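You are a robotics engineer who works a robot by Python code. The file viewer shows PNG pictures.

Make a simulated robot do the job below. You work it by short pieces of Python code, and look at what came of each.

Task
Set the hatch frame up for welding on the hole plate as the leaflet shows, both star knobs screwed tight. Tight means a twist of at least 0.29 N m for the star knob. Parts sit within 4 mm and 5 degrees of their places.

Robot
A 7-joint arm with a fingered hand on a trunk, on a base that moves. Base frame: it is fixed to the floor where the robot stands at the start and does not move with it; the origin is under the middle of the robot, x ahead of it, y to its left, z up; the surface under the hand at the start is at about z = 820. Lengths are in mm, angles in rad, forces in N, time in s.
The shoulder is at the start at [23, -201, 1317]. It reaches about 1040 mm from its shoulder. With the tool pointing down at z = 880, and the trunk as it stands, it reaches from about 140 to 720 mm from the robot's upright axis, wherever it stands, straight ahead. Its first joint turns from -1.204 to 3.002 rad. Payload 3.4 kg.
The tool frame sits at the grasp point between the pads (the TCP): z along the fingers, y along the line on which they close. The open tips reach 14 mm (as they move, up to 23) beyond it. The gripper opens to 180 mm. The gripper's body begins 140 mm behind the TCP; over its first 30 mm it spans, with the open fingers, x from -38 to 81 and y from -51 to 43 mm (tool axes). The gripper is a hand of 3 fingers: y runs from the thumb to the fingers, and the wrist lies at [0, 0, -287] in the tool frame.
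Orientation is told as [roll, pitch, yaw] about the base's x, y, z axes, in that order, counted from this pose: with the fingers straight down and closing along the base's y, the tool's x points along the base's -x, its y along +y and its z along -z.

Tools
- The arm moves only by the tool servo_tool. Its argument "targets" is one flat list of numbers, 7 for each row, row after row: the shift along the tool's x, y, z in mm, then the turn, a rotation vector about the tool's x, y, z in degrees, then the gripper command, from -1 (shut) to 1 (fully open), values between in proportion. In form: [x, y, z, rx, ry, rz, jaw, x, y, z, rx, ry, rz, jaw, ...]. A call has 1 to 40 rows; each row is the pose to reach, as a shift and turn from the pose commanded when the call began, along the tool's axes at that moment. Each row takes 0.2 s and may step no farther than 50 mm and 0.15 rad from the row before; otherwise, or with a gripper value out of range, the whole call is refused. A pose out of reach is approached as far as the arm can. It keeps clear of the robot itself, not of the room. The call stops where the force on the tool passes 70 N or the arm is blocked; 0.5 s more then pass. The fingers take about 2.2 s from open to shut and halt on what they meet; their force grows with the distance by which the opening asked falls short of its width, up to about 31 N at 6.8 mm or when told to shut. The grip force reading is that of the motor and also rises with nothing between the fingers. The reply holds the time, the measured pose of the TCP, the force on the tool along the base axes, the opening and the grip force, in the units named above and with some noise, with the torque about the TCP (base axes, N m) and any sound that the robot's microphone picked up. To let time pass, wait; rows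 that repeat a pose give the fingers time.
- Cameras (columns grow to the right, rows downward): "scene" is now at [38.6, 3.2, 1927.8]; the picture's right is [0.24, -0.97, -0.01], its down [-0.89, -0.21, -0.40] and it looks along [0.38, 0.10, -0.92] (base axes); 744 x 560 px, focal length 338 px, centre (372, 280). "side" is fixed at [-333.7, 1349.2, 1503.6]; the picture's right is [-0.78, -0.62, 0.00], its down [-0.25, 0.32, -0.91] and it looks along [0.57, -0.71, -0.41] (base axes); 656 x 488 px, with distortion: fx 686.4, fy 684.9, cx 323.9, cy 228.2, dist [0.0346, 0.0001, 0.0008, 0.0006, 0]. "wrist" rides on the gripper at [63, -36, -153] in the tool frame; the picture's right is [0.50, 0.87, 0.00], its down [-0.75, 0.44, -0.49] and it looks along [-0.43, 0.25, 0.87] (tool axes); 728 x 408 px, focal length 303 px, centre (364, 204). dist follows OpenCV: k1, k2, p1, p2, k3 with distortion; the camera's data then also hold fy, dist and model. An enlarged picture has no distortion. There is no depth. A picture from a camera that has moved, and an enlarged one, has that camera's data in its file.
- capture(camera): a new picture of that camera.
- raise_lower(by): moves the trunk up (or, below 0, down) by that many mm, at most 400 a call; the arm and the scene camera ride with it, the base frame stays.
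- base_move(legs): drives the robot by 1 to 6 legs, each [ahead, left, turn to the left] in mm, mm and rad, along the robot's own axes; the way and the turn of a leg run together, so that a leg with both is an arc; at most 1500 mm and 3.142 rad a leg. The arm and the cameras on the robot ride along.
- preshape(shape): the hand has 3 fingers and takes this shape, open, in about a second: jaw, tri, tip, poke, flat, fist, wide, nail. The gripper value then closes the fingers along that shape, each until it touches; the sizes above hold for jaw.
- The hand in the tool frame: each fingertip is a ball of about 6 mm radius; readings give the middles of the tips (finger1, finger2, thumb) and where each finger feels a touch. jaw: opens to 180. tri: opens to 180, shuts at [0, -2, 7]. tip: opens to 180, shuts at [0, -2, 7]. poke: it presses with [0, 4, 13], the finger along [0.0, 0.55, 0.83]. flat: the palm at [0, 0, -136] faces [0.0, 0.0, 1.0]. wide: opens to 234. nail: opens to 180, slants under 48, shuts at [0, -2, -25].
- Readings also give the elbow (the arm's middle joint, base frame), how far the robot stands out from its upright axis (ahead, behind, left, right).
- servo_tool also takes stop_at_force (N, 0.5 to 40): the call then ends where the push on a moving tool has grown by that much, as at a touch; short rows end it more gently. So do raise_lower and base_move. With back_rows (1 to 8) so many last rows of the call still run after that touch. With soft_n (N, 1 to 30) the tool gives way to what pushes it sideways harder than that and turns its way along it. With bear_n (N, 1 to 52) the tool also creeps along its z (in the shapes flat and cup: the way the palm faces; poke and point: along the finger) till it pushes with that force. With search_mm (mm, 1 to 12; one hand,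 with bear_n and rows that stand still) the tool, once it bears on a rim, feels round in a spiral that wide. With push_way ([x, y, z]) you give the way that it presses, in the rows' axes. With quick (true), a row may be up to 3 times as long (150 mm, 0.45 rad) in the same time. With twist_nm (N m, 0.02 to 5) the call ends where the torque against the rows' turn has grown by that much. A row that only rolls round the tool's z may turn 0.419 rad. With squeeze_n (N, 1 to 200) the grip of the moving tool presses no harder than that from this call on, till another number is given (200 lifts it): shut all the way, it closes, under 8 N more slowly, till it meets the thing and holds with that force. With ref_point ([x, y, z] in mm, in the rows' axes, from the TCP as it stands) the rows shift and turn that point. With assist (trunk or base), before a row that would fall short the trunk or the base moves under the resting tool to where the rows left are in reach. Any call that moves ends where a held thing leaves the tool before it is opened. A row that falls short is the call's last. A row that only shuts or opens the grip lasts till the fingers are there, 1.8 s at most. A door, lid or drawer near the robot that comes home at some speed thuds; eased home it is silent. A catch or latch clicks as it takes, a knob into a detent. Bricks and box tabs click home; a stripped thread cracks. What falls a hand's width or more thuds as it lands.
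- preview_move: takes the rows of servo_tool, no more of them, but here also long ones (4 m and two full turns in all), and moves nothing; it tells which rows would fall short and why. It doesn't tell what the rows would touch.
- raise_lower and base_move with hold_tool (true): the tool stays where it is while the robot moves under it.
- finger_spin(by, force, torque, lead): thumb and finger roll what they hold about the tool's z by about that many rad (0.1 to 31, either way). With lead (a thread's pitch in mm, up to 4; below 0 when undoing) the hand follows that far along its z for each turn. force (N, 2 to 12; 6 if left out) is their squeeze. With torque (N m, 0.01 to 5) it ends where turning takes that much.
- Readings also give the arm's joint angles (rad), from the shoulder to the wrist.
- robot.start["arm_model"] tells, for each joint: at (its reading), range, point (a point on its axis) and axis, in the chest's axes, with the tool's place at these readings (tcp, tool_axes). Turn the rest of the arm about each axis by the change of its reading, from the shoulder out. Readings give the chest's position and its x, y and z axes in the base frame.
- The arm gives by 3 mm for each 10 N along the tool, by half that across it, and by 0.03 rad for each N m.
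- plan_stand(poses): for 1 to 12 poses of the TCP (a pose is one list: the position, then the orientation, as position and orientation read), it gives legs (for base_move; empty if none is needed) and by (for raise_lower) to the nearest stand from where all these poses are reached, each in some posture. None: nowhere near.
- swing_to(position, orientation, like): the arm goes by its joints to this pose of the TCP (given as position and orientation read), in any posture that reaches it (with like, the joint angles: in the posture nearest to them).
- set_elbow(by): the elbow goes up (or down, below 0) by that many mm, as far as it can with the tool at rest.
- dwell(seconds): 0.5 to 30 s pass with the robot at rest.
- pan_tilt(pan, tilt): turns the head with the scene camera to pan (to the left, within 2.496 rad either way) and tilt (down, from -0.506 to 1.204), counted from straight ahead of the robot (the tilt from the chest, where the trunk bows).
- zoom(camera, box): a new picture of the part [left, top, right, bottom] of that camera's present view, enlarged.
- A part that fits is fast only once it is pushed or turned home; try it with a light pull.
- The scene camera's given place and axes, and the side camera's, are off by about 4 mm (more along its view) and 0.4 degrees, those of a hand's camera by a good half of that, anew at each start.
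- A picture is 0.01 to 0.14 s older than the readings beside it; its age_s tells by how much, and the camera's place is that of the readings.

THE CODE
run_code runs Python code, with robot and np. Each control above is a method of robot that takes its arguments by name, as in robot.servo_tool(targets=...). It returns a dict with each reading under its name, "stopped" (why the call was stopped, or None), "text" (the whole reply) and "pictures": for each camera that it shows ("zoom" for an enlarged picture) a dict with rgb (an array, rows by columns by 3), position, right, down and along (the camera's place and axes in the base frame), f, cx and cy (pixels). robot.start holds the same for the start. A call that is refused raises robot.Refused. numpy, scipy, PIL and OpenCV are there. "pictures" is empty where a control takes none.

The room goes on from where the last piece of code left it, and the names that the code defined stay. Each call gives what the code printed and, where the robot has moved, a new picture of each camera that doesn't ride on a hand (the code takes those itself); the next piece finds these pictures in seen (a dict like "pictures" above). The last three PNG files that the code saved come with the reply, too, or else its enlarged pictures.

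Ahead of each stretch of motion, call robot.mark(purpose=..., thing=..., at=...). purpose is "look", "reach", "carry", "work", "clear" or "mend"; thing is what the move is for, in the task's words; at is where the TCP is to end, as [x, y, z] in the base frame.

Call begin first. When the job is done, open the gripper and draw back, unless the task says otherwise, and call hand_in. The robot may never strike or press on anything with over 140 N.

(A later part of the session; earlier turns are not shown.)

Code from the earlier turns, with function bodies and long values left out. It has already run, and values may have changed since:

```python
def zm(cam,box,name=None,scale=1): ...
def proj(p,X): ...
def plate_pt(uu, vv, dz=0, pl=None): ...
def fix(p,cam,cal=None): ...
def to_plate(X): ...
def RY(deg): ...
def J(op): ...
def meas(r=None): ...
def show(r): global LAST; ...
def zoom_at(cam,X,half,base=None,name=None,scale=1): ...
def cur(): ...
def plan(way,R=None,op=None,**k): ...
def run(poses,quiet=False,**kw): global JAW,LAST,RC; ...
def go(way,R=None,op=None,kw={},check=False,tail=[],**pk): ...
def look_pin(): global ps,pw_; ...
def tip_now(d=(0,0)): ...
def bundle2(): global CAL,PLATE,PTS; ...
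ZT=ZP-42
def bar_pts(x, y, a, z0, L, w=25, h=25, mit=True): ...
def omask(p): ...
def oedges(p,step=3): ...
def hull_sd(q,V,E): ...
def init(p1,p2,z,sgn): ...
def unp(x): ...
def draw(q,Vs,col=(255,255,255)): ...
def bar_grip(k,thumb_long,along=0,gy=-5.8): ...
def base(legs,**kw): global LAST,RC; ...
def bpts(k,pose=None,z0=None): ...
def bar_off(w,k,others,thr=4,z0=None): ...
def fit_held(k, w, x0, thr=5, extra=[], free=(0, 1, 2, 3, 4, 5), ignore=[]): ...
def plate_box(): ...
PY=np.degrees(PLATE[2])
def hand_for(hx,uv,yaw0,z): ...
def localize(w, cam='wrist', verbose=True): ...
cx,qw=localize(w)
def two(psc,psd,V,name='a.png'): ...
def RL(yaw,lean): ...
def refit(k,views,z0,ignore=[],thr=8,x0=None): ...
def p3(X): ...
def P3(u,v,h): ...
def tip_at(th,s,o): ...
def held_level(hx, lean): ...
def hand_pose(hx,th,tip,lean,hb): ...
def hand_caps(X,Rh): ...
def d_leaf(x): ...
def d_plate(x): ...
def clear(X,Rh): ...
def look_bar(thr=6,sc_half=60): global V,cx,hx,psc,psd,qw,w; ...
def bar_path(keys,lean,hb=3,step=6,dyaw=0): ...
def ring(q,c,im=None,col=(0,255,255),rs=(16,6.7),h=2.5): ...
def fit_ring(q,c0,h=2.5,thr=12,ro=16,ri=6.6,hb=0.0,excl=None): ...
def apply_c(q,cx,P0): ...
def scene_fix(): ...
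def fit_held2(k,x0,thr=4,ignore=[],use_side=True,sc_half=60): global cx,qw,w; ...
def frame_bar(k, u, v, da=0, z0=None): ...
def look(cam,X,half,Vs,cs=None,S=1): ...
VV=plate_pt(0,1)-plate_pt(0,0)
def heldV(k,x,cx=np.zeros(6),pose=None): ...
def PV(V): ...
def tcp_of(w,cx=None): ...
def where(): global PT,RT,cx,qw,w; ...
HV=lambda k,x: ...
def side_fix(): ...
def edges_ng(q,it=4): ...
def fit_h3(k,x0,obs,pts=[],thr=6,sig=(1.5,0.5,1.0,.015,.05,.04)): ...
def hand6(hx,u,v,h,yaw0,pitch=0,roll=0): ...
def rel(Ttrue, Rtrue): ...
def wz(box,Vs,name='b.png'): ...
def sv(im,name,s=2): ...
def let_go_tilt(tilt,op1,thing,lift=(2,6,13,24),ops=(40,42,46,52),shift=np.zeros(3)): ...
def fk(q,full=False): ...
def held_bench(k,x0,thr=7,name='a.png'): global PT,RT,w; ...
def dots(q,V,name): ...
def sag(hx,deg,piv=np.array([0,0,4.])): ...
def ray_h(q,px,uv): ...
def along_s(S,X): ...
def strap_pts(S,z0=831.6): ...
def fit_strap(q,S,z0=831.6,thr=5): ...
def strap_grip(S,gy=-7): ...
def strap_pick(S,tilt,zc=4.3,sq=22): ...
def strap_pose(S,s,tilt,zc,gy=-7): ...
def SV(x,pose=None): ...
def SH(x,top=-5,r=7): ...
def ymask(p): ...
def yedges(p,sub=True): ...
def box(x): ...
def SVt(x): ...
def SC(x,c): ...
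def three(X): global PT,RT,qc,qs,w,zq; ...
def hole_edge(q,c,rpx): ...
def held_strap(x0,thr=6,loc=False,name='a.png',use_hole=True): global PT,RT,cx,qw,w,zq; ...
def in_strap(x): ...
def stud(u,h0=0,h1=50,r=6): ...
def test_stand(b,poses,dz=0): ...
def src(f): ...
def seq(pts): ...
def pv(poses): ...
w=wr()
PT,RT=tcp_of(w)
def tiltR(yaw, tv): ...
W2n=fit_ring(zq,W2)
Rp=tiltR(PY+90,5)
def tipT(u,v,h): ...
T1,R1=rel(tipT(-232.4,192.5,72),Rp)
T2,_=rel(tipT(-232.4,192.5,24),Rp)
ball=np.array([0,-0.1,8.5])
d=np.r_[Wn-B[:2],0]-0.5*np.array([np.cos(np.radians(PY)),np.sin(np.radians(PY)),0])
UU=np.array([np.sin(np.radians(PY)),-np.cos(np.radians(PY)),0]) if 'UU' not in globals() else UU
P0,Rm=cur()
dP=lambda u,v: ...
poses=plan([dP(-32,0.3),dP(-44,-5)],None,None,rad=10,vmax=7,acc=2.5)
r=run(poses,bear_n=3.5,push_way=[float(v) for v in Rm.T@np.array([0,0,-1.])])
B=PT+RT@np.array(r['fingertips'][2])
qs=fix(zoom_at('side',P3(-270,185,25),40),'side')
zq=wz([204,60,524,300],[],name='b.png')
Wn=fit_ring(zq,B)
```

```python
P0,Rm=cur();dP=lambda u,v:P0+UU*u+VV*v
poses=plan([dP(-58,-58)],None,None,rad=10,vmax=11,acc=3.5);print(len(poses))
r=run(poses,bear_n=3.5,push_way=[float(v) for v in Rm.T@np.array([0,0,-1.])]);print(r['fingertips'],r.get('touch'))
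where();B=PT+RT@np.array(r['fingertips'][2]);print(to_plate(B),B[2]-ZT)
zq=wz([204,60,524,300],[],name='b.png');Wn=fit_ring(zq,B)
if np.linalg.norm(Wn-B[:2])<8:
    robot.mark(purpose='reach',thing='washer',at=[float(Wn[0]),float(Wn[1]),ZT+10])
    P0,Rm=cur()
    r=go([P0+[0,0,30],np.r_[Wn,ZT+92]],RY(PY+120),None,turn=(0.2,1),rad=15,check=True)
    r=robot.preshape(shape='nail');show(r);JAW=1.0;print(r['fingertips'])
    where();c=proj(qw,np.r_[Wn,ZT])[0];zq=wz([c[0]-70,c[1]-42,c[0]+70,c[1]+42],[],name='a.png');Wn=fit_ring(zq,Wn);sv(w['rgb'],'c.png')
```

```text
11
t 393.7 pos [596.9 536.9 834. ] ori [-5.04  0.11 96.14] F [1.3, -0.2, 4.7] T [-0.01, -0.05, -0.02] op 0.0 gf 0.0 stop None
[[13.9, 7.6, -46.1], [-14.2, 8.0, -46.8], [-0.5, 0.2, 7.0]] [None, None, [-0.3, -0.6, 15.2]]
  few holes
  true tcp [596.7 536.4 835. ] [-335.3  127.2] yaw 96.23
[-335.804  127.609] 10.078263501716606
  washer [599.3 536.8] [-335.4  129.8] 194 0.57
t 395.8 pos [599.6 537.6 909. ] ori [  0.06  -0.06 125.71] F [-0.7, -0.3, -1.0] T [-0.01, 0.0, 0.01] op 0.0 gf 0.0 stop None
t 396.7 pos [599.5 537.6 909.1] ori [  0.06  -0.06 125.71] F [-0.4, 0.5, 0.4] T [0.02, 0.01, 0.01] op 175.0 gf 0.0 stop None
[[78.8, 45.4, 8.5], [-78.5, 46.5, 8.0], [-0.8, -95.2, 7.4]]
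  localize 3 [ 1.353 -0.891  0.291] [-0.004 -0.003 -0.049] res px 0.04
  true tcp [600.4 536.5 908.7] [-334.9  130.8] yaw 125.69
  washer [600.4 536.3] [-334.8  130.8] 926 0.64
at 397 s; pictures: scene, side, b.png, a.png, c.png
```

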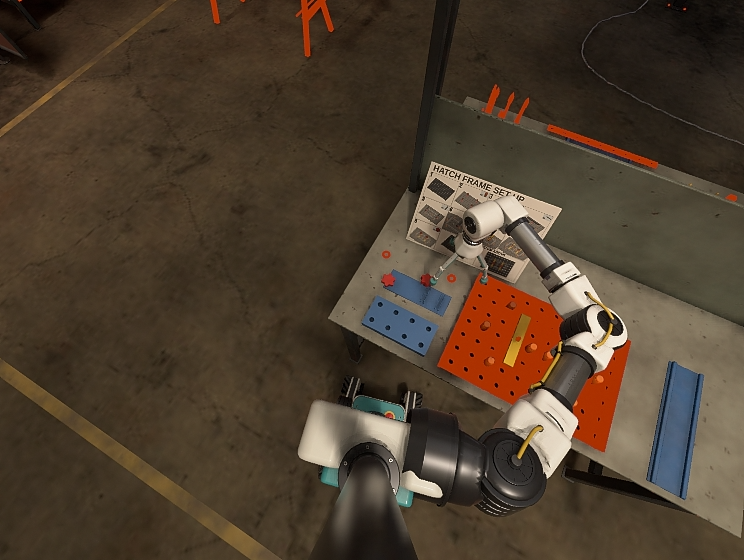

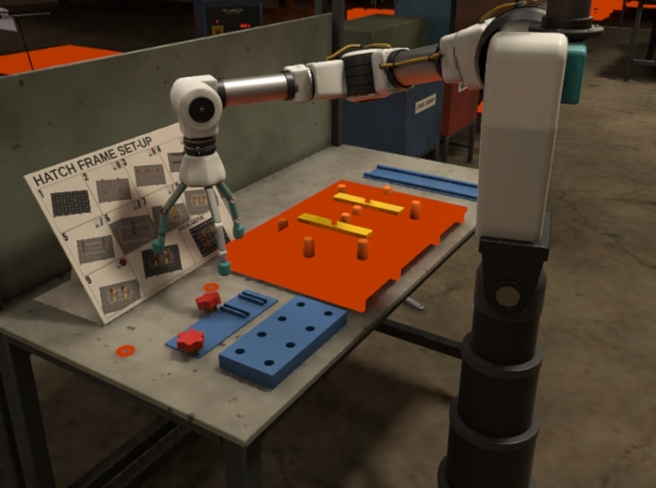

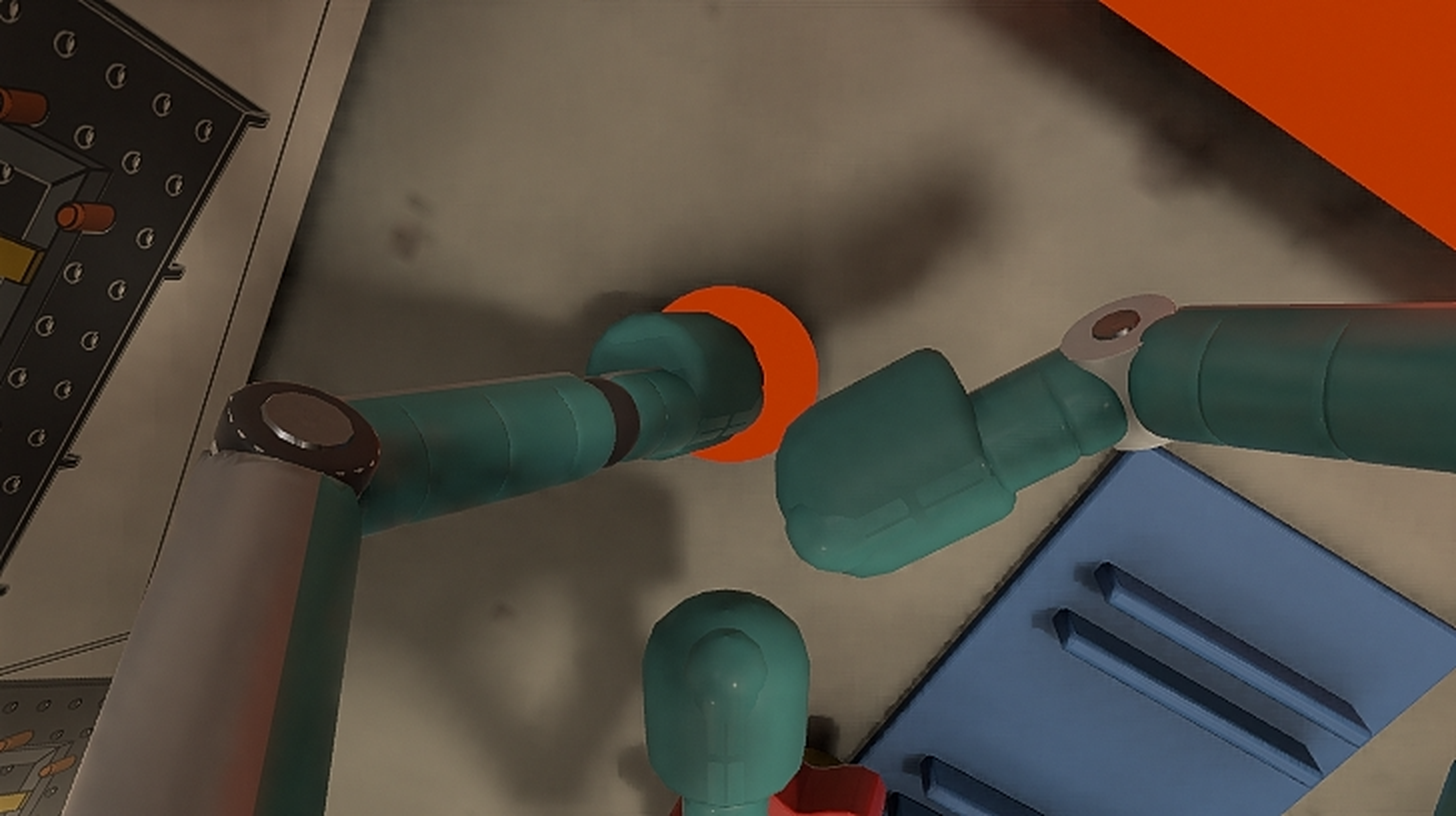

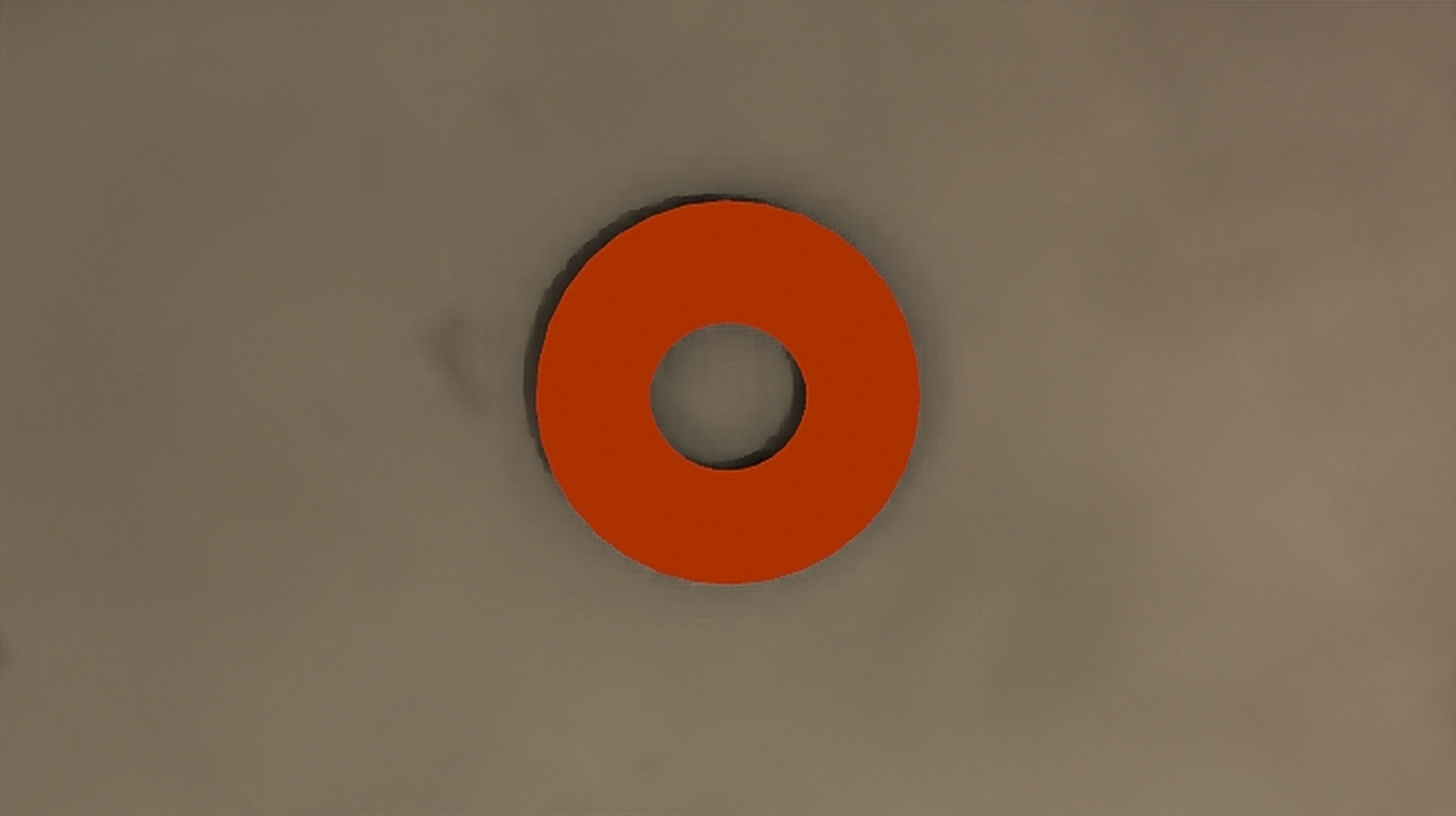

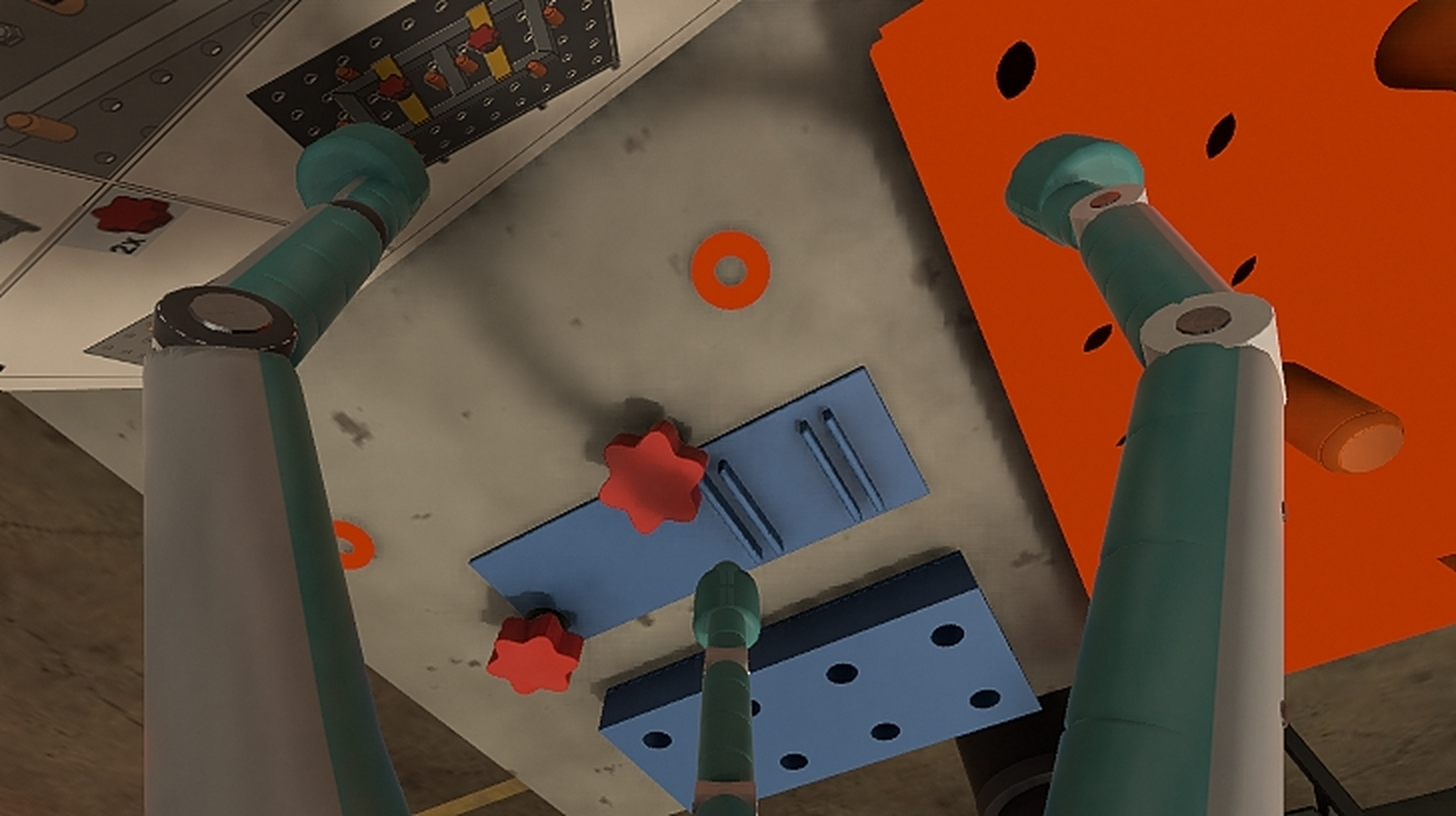

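```python
KO=[]
def kz(X,half=45,cam='wrist'):
    c=proj(qw,X)[0];return apply_c(fix(zm('wrist',[c[0]-half*1.78,c[1]-half,c[0]+half*1.78,c[1]+half]),'wrist'),cx,meas()[0])
KO.append((kz([537,603,840]),kz([457,714,840],35)))
sv(KO[0][0]['rgb'],'c.png')
T1,R1=rel(np.r_[Wn,ZT+30],RY(PY+120));P0,Rm=cur()
fs=[0.03,0.08,0.15,0.24,0.35,0.48,0.62,0.76,0.88,0.96,1.0];js=np.minimum(1,np.arange(1,12)/8)
poses=[(P0+(T1-P0)*f,R1,1+(J(42)-1)*j) for f,j in zip(fs,js)]
r=run(poses);print(r['fingertips'],r.get('touch'))
where();zq=wz([204,60,524,300],[],name='b.png');Wn=fit_ring(zq,Wn);print(RT.T@(np.r_[Wn,ZT]-PT))
qs=fix(zoom_at('side',np.r_[Wn,ZT+40],50),'side');sv(qs['rgb'],'a.png')
```

```text
t 399.5 pos [598.7 537.2 848. ] ori [  0.06  -0.11 126.22] F [0.0, -0.4, -0.1] T [0.0, 0.0, 0.03] op 41.9 gf 0.1 stop None
[[24.0, 14.9, -25.5], [-23.2, 14.3, -25.4], [-0.1, -27.3, -24.9]] None
  few holes
  true tcp [598.6 537.4 847.3] [-336.1  129.2] yaw 126.2
  washer [599.1 537.8] [-336.4  129.7] 399 0.81
[ 0.106 -0.645 29.371]
at 400 s; pictures: scene, side, c.png, b.png, a.png
```

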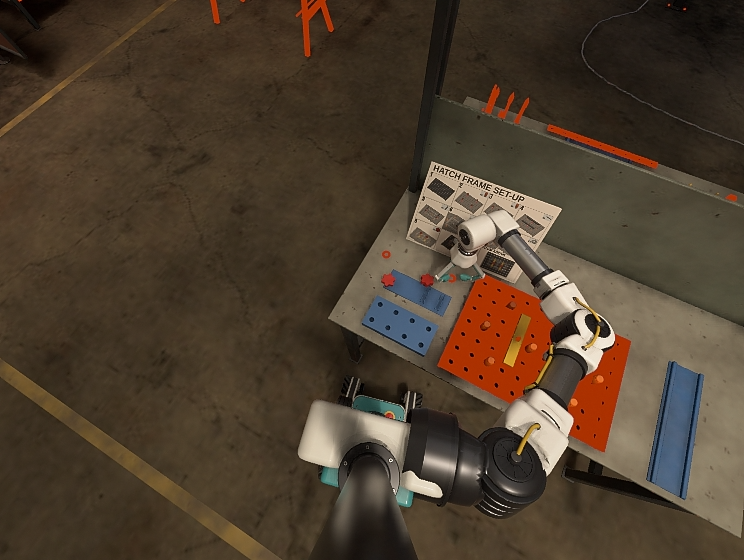

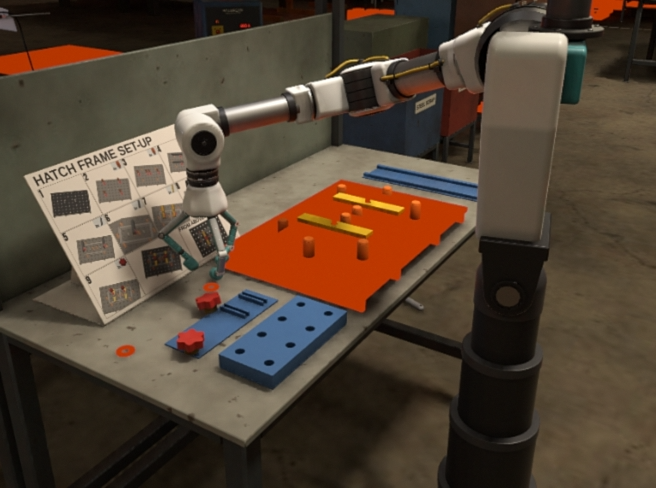

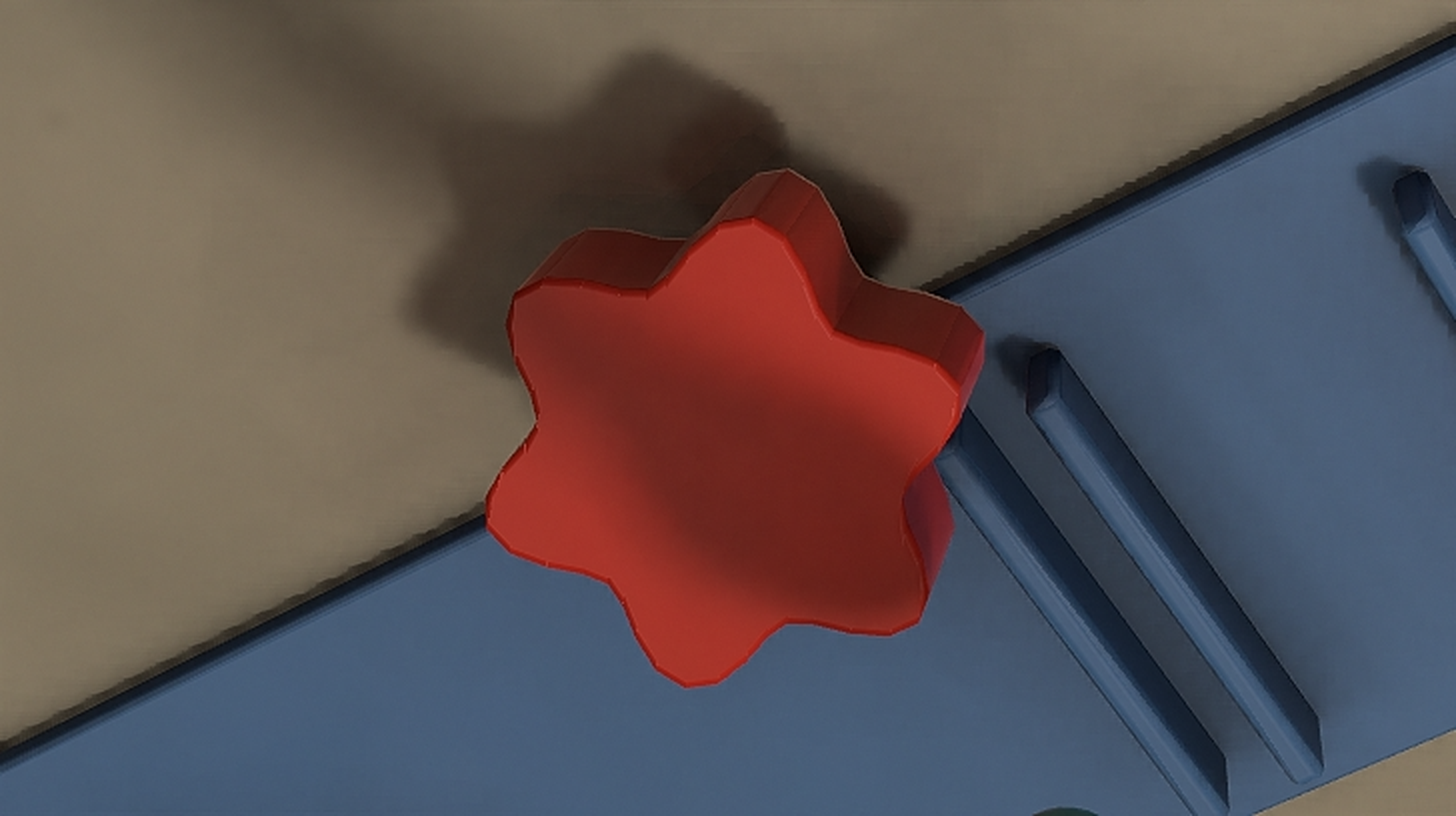

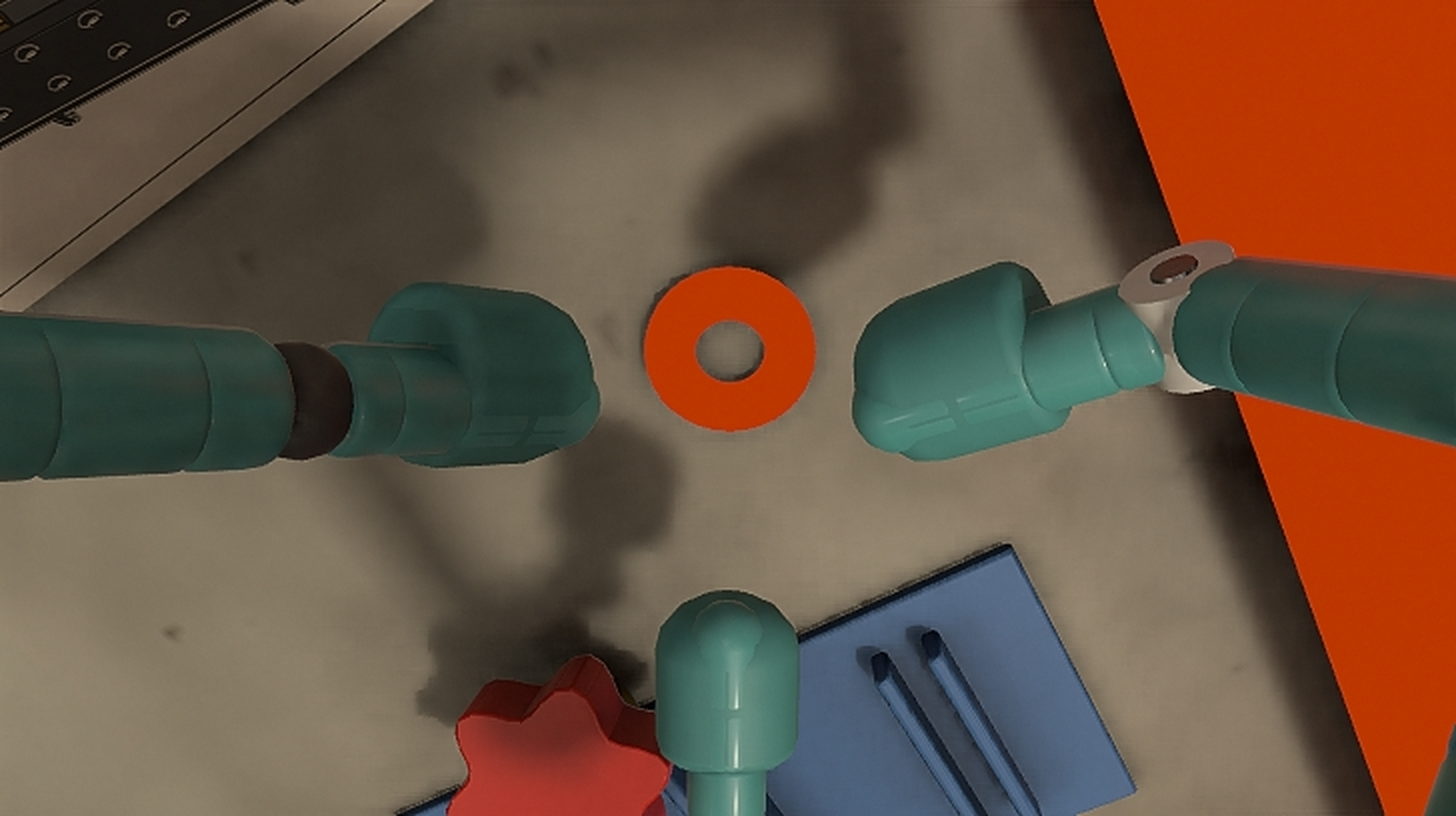

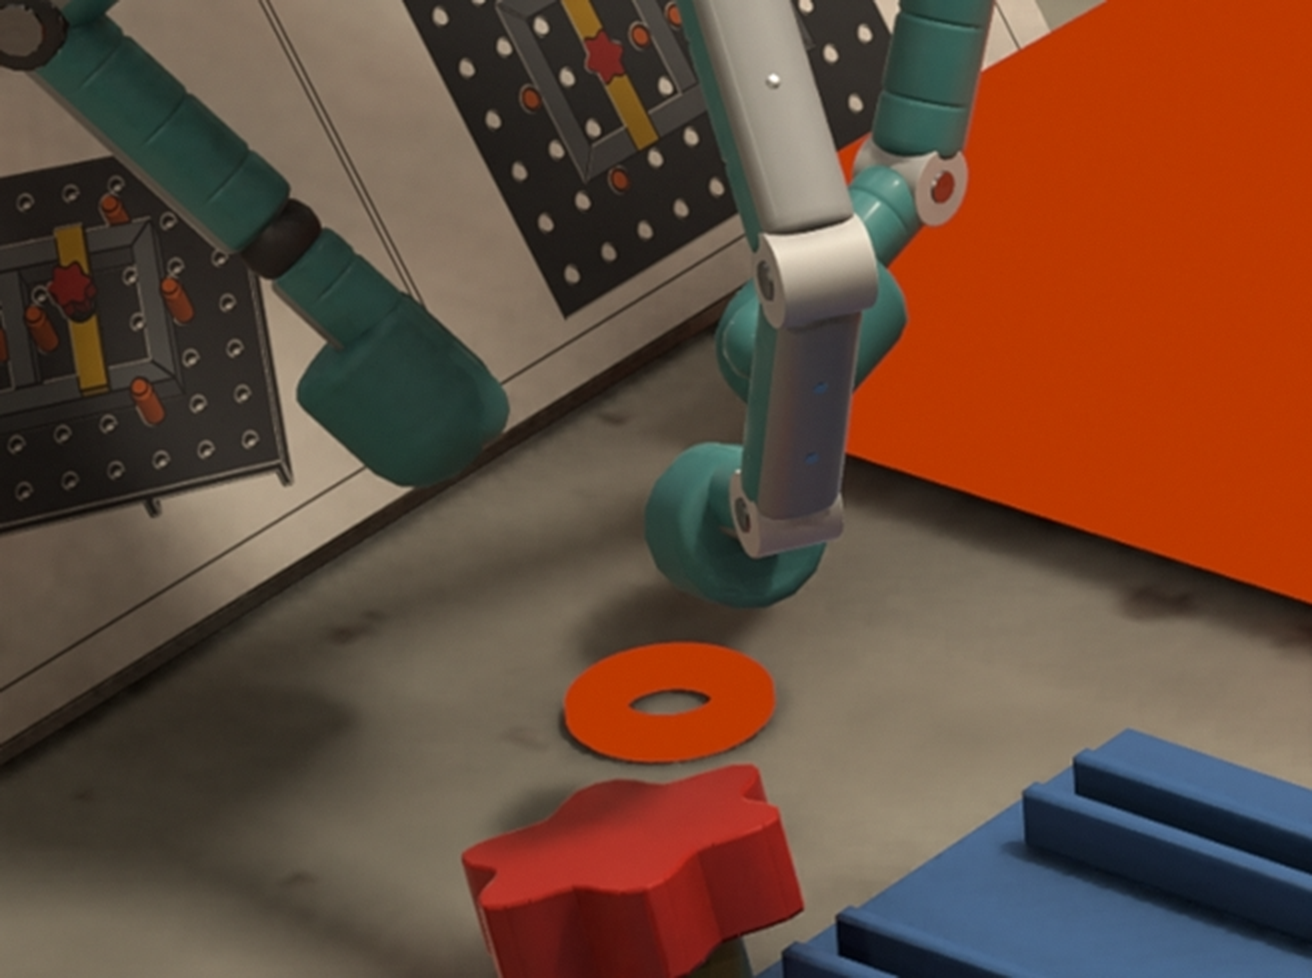

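```python
P0,Rm=cur();d=np.r_[Wn-PT[:2],0]+RT@np.array([-0.2,-0.6,0]);d[2]=0
zs=[5,10,15,20,25,30,34,37,39.5,41.5,43.5,45,46.5,48,49.5,51,52.5]
poses=[(P0+d*min(1,z/15)+[0,0,-z],Rm,JAW) for z in zs]
r=run(poses,stop_at_force=2.5);print(r['fingertips'],r.get('touch'))
where();zq=wz([204,110,524,350],[],name='b.png');Wn=fit_ring(zq,Wn);print(RT.T@(np.r_[Wn,ZT]-PT))
qs=fix(zoom_at('side',np.r_[Wn,ZT+20],40),'side');sv(qs['rgb'],'a.png')
```

```text
t 403.1 pos [600.4 539.6 802.8] ori [ -0.06  -0.11 126.17] F [0.6, -0.8, 1.8] T [0.04, -0.03, -0.01] op 42.5 gf 0.1 stop stopped in row 16: the force on the tool changed by as much as was asked; the commanded pose now lies on the row's line, as far along as the tool got
[[24.0, 14.9, -25.5], [-23.2, 14.3, -25.4], [-0.1, -27.3, -24.9]] [None, None, [0.4, -27.0, -18.4]]
  few holes
  true tcp [599.7 538.1 802. ] [-336.6  130.3] yaw 126.25
  washer [598.7 537. ] [-335.6  129.2] 488 0.58
[  0.24    1.49  -15.983]
at 403 s; pictures: scene, side, b.png, a.png
```

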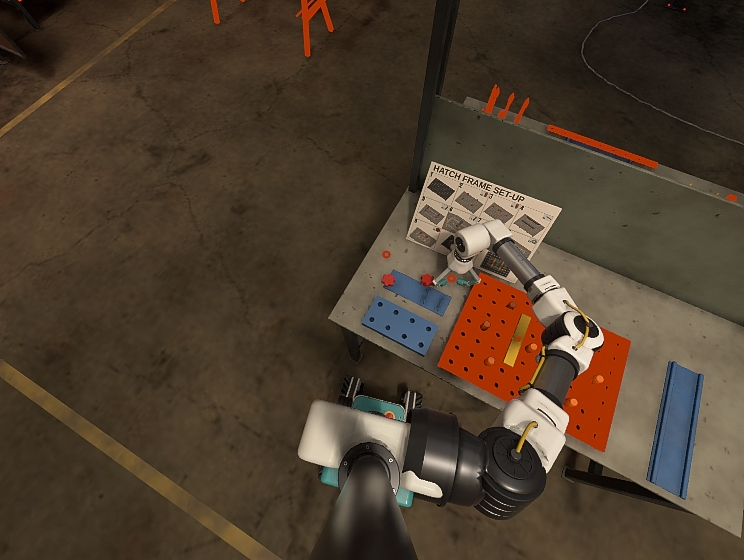

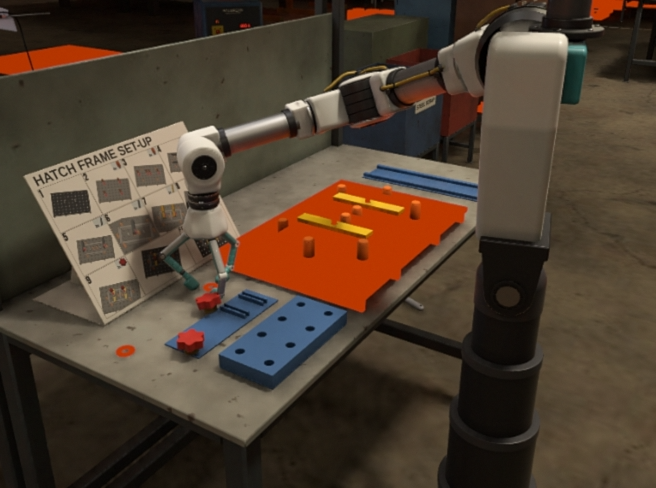

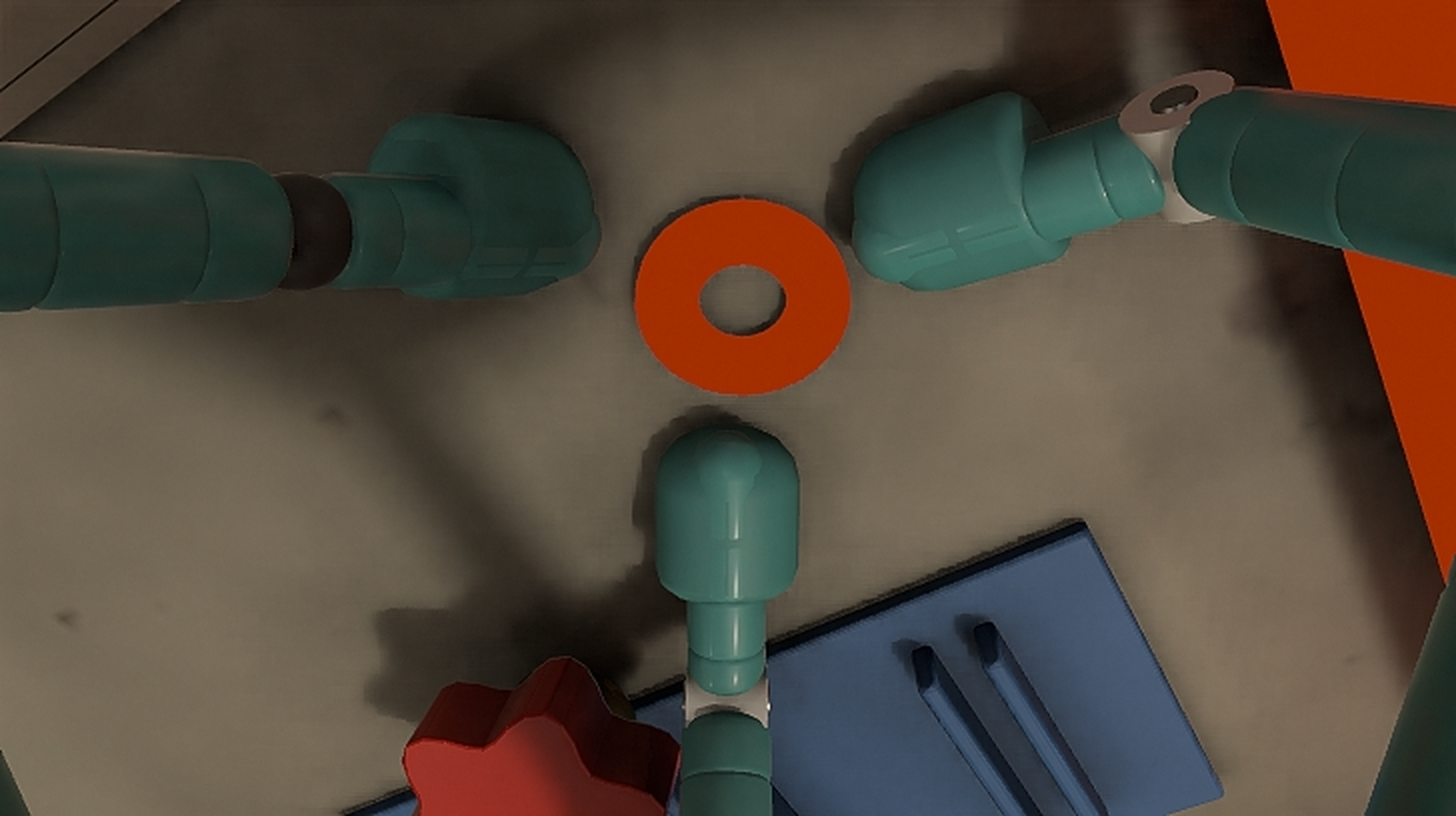

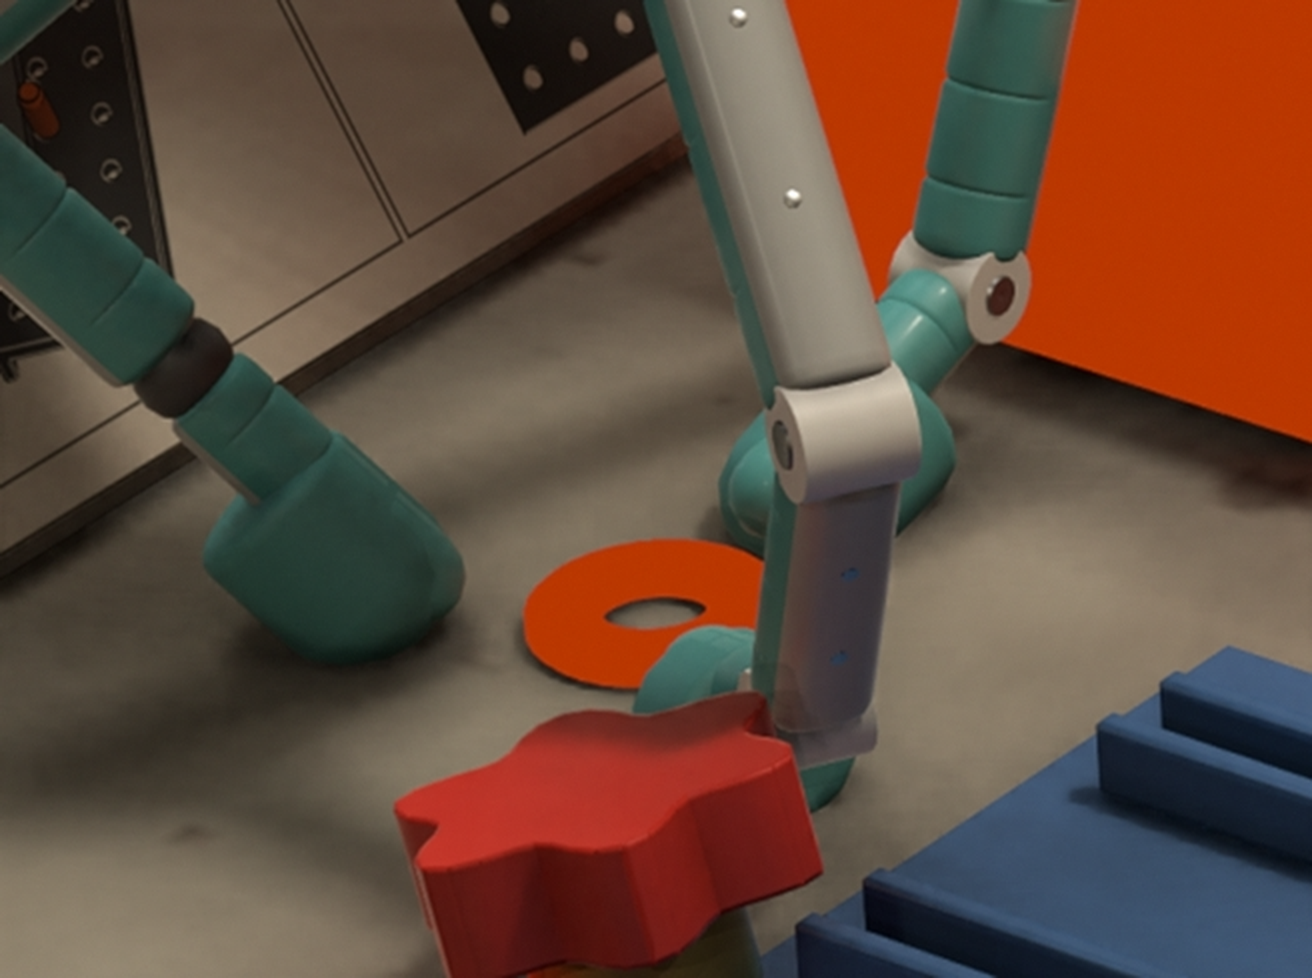

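```python
P0,Rm=cur()
r=run([(P0,Rm,JAW)]*2+[(P0,Rm,-1.0)]*4,bear_n=3,squeeze_n=5);print(r['fingertips'],r.get('touch'))
where();zq=wz([204,110,524,350],[],name='b.png')
qs=fix(zoom_at('side',np.r_[Wn,ZT+20],40),'side');sv(qs['rgb'],'a.png')
```

```text
t 405.3 pos [600.2 539.4 803.3] ori [  0.06  -0.11 126.28] F [0.3, -0.8, 1.7] T [0.01, -0.02, -0.03] op 26.2 gf 4.9 stop None
[[17.8, 10.3, -25.8], [-16.4, 10.3, -25.9], [-0.5, -17.1, -25.2]] [[14.0, 9.6, -21.0], [-13.8, 8.4, -19.9], [0.4, -15.0, -20.9]]
  few holes
  true tcp [599.5 538.  802.5] [-336.5  130.1] yaw 126.27
at 405 s; pictures: scene, side, b.png, a.png
```

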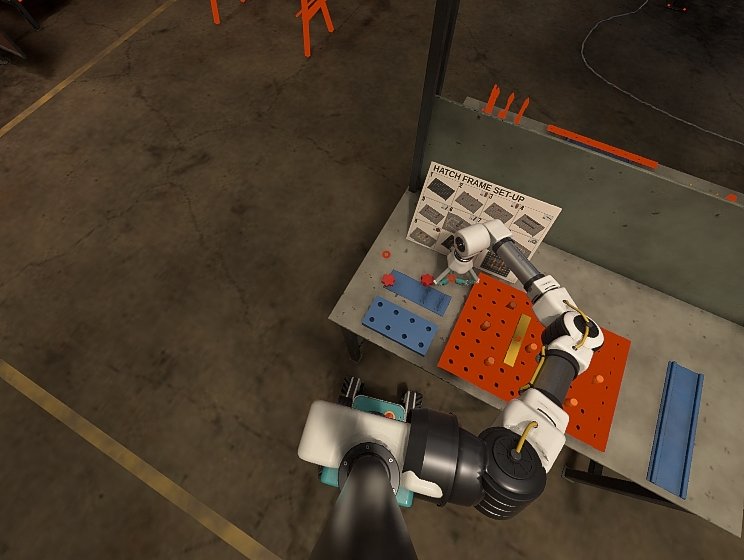

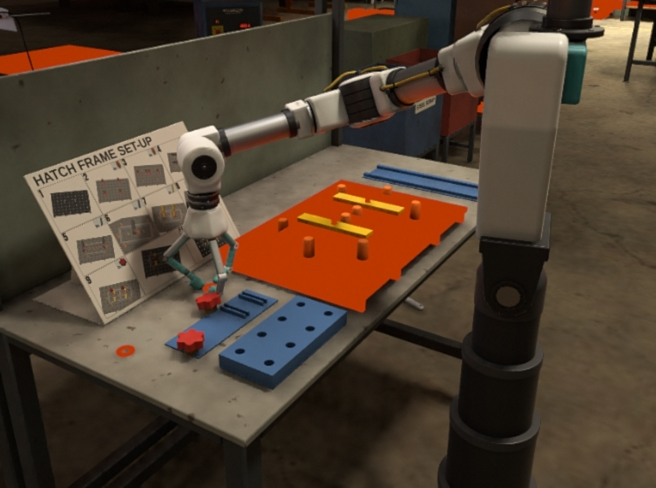

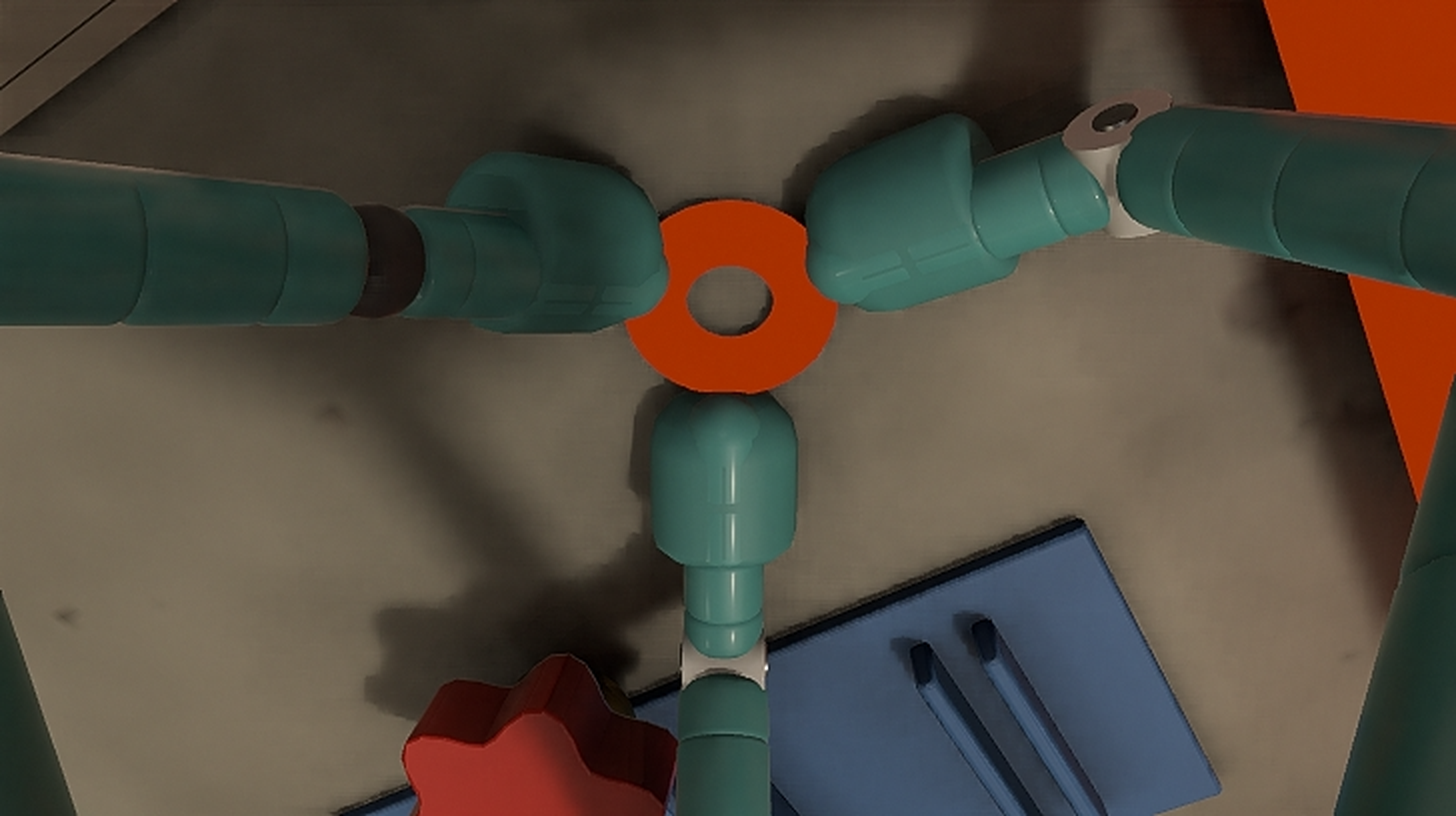

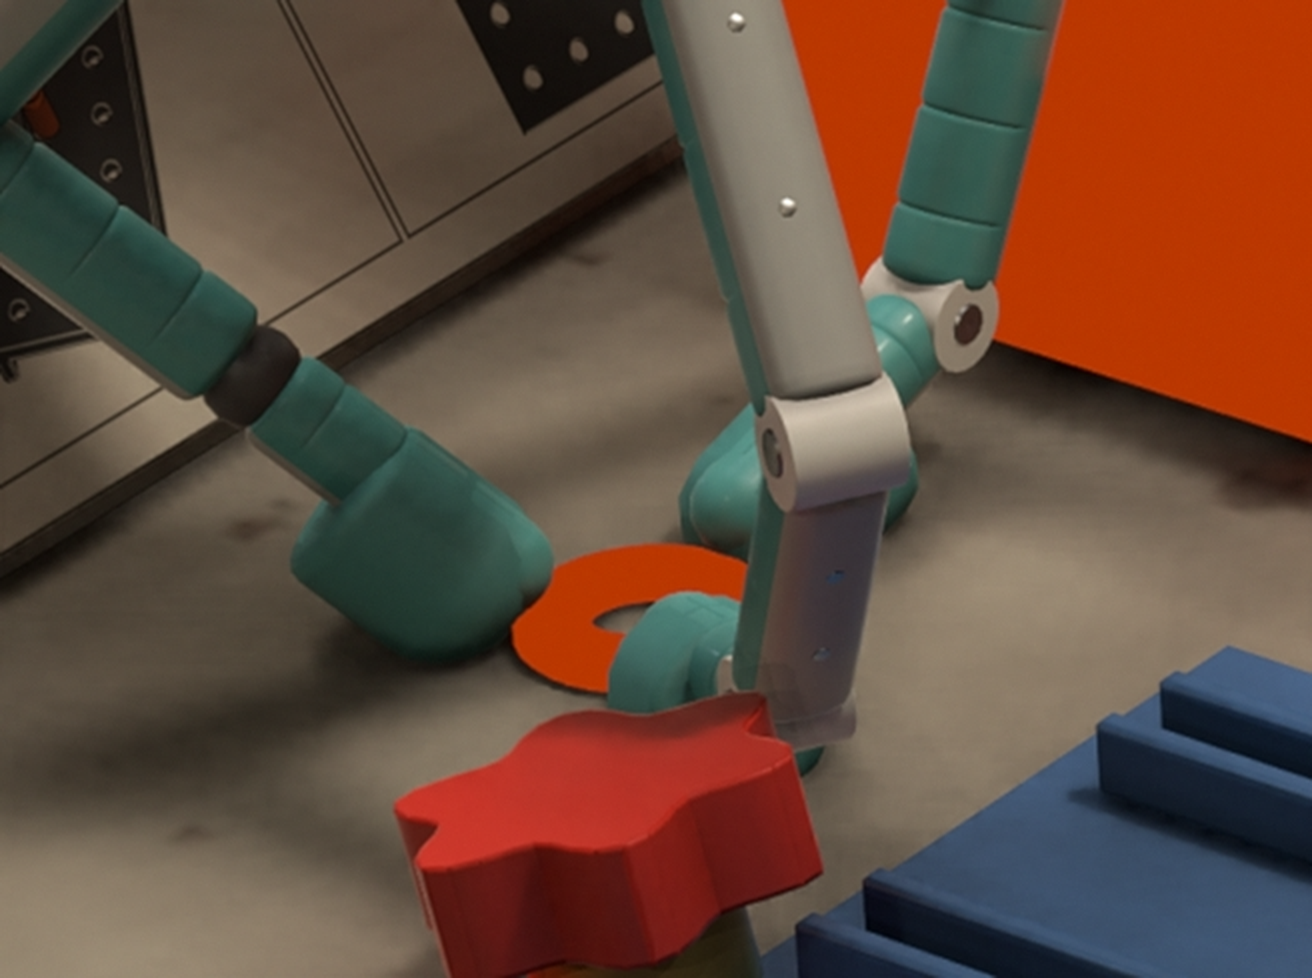

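```python
robot.mark(purpose='carry',thing='washer',at=[float(v) for v in plate_pt(75,0,20)])
P0,Rm=cur()
r=run([(P0+[0,0,z],Rm,-1.0) for z in (4,10,18,26,34,40)]);print(r['fingertips'],r.get('touch'))
where();zq=wz([204,110,524,350],[],name='b.png')
qs=fix(zoom_at('side',np.r_[Wn,ZT+45],40),'side');sv(qs['rgb'],'a.png')
```

```text
t 407.4 pos [599.9 538.  842.4] ori [  0.11  -0.17 126.17] F [-0.3, 0.2, -0.2] T [0.02, 0.0, 0.0] op 25.3 gf 5.1 stop None
[[17.6, 9.4, -24.6], [-17.6, 10.0, -25.0], [-0.5, -17.1, -25.2]] [[14.1, 8.9, -19.5], [-14.3, 8.2, -19.3], [-1.5, -16.0, -18.7]]
  few holes
  true tcp [599.4 539.3 840.1] [-337.8  130.1] yaw 126.22
at 407 s; pictures: scene, side, b.png, a.png
```

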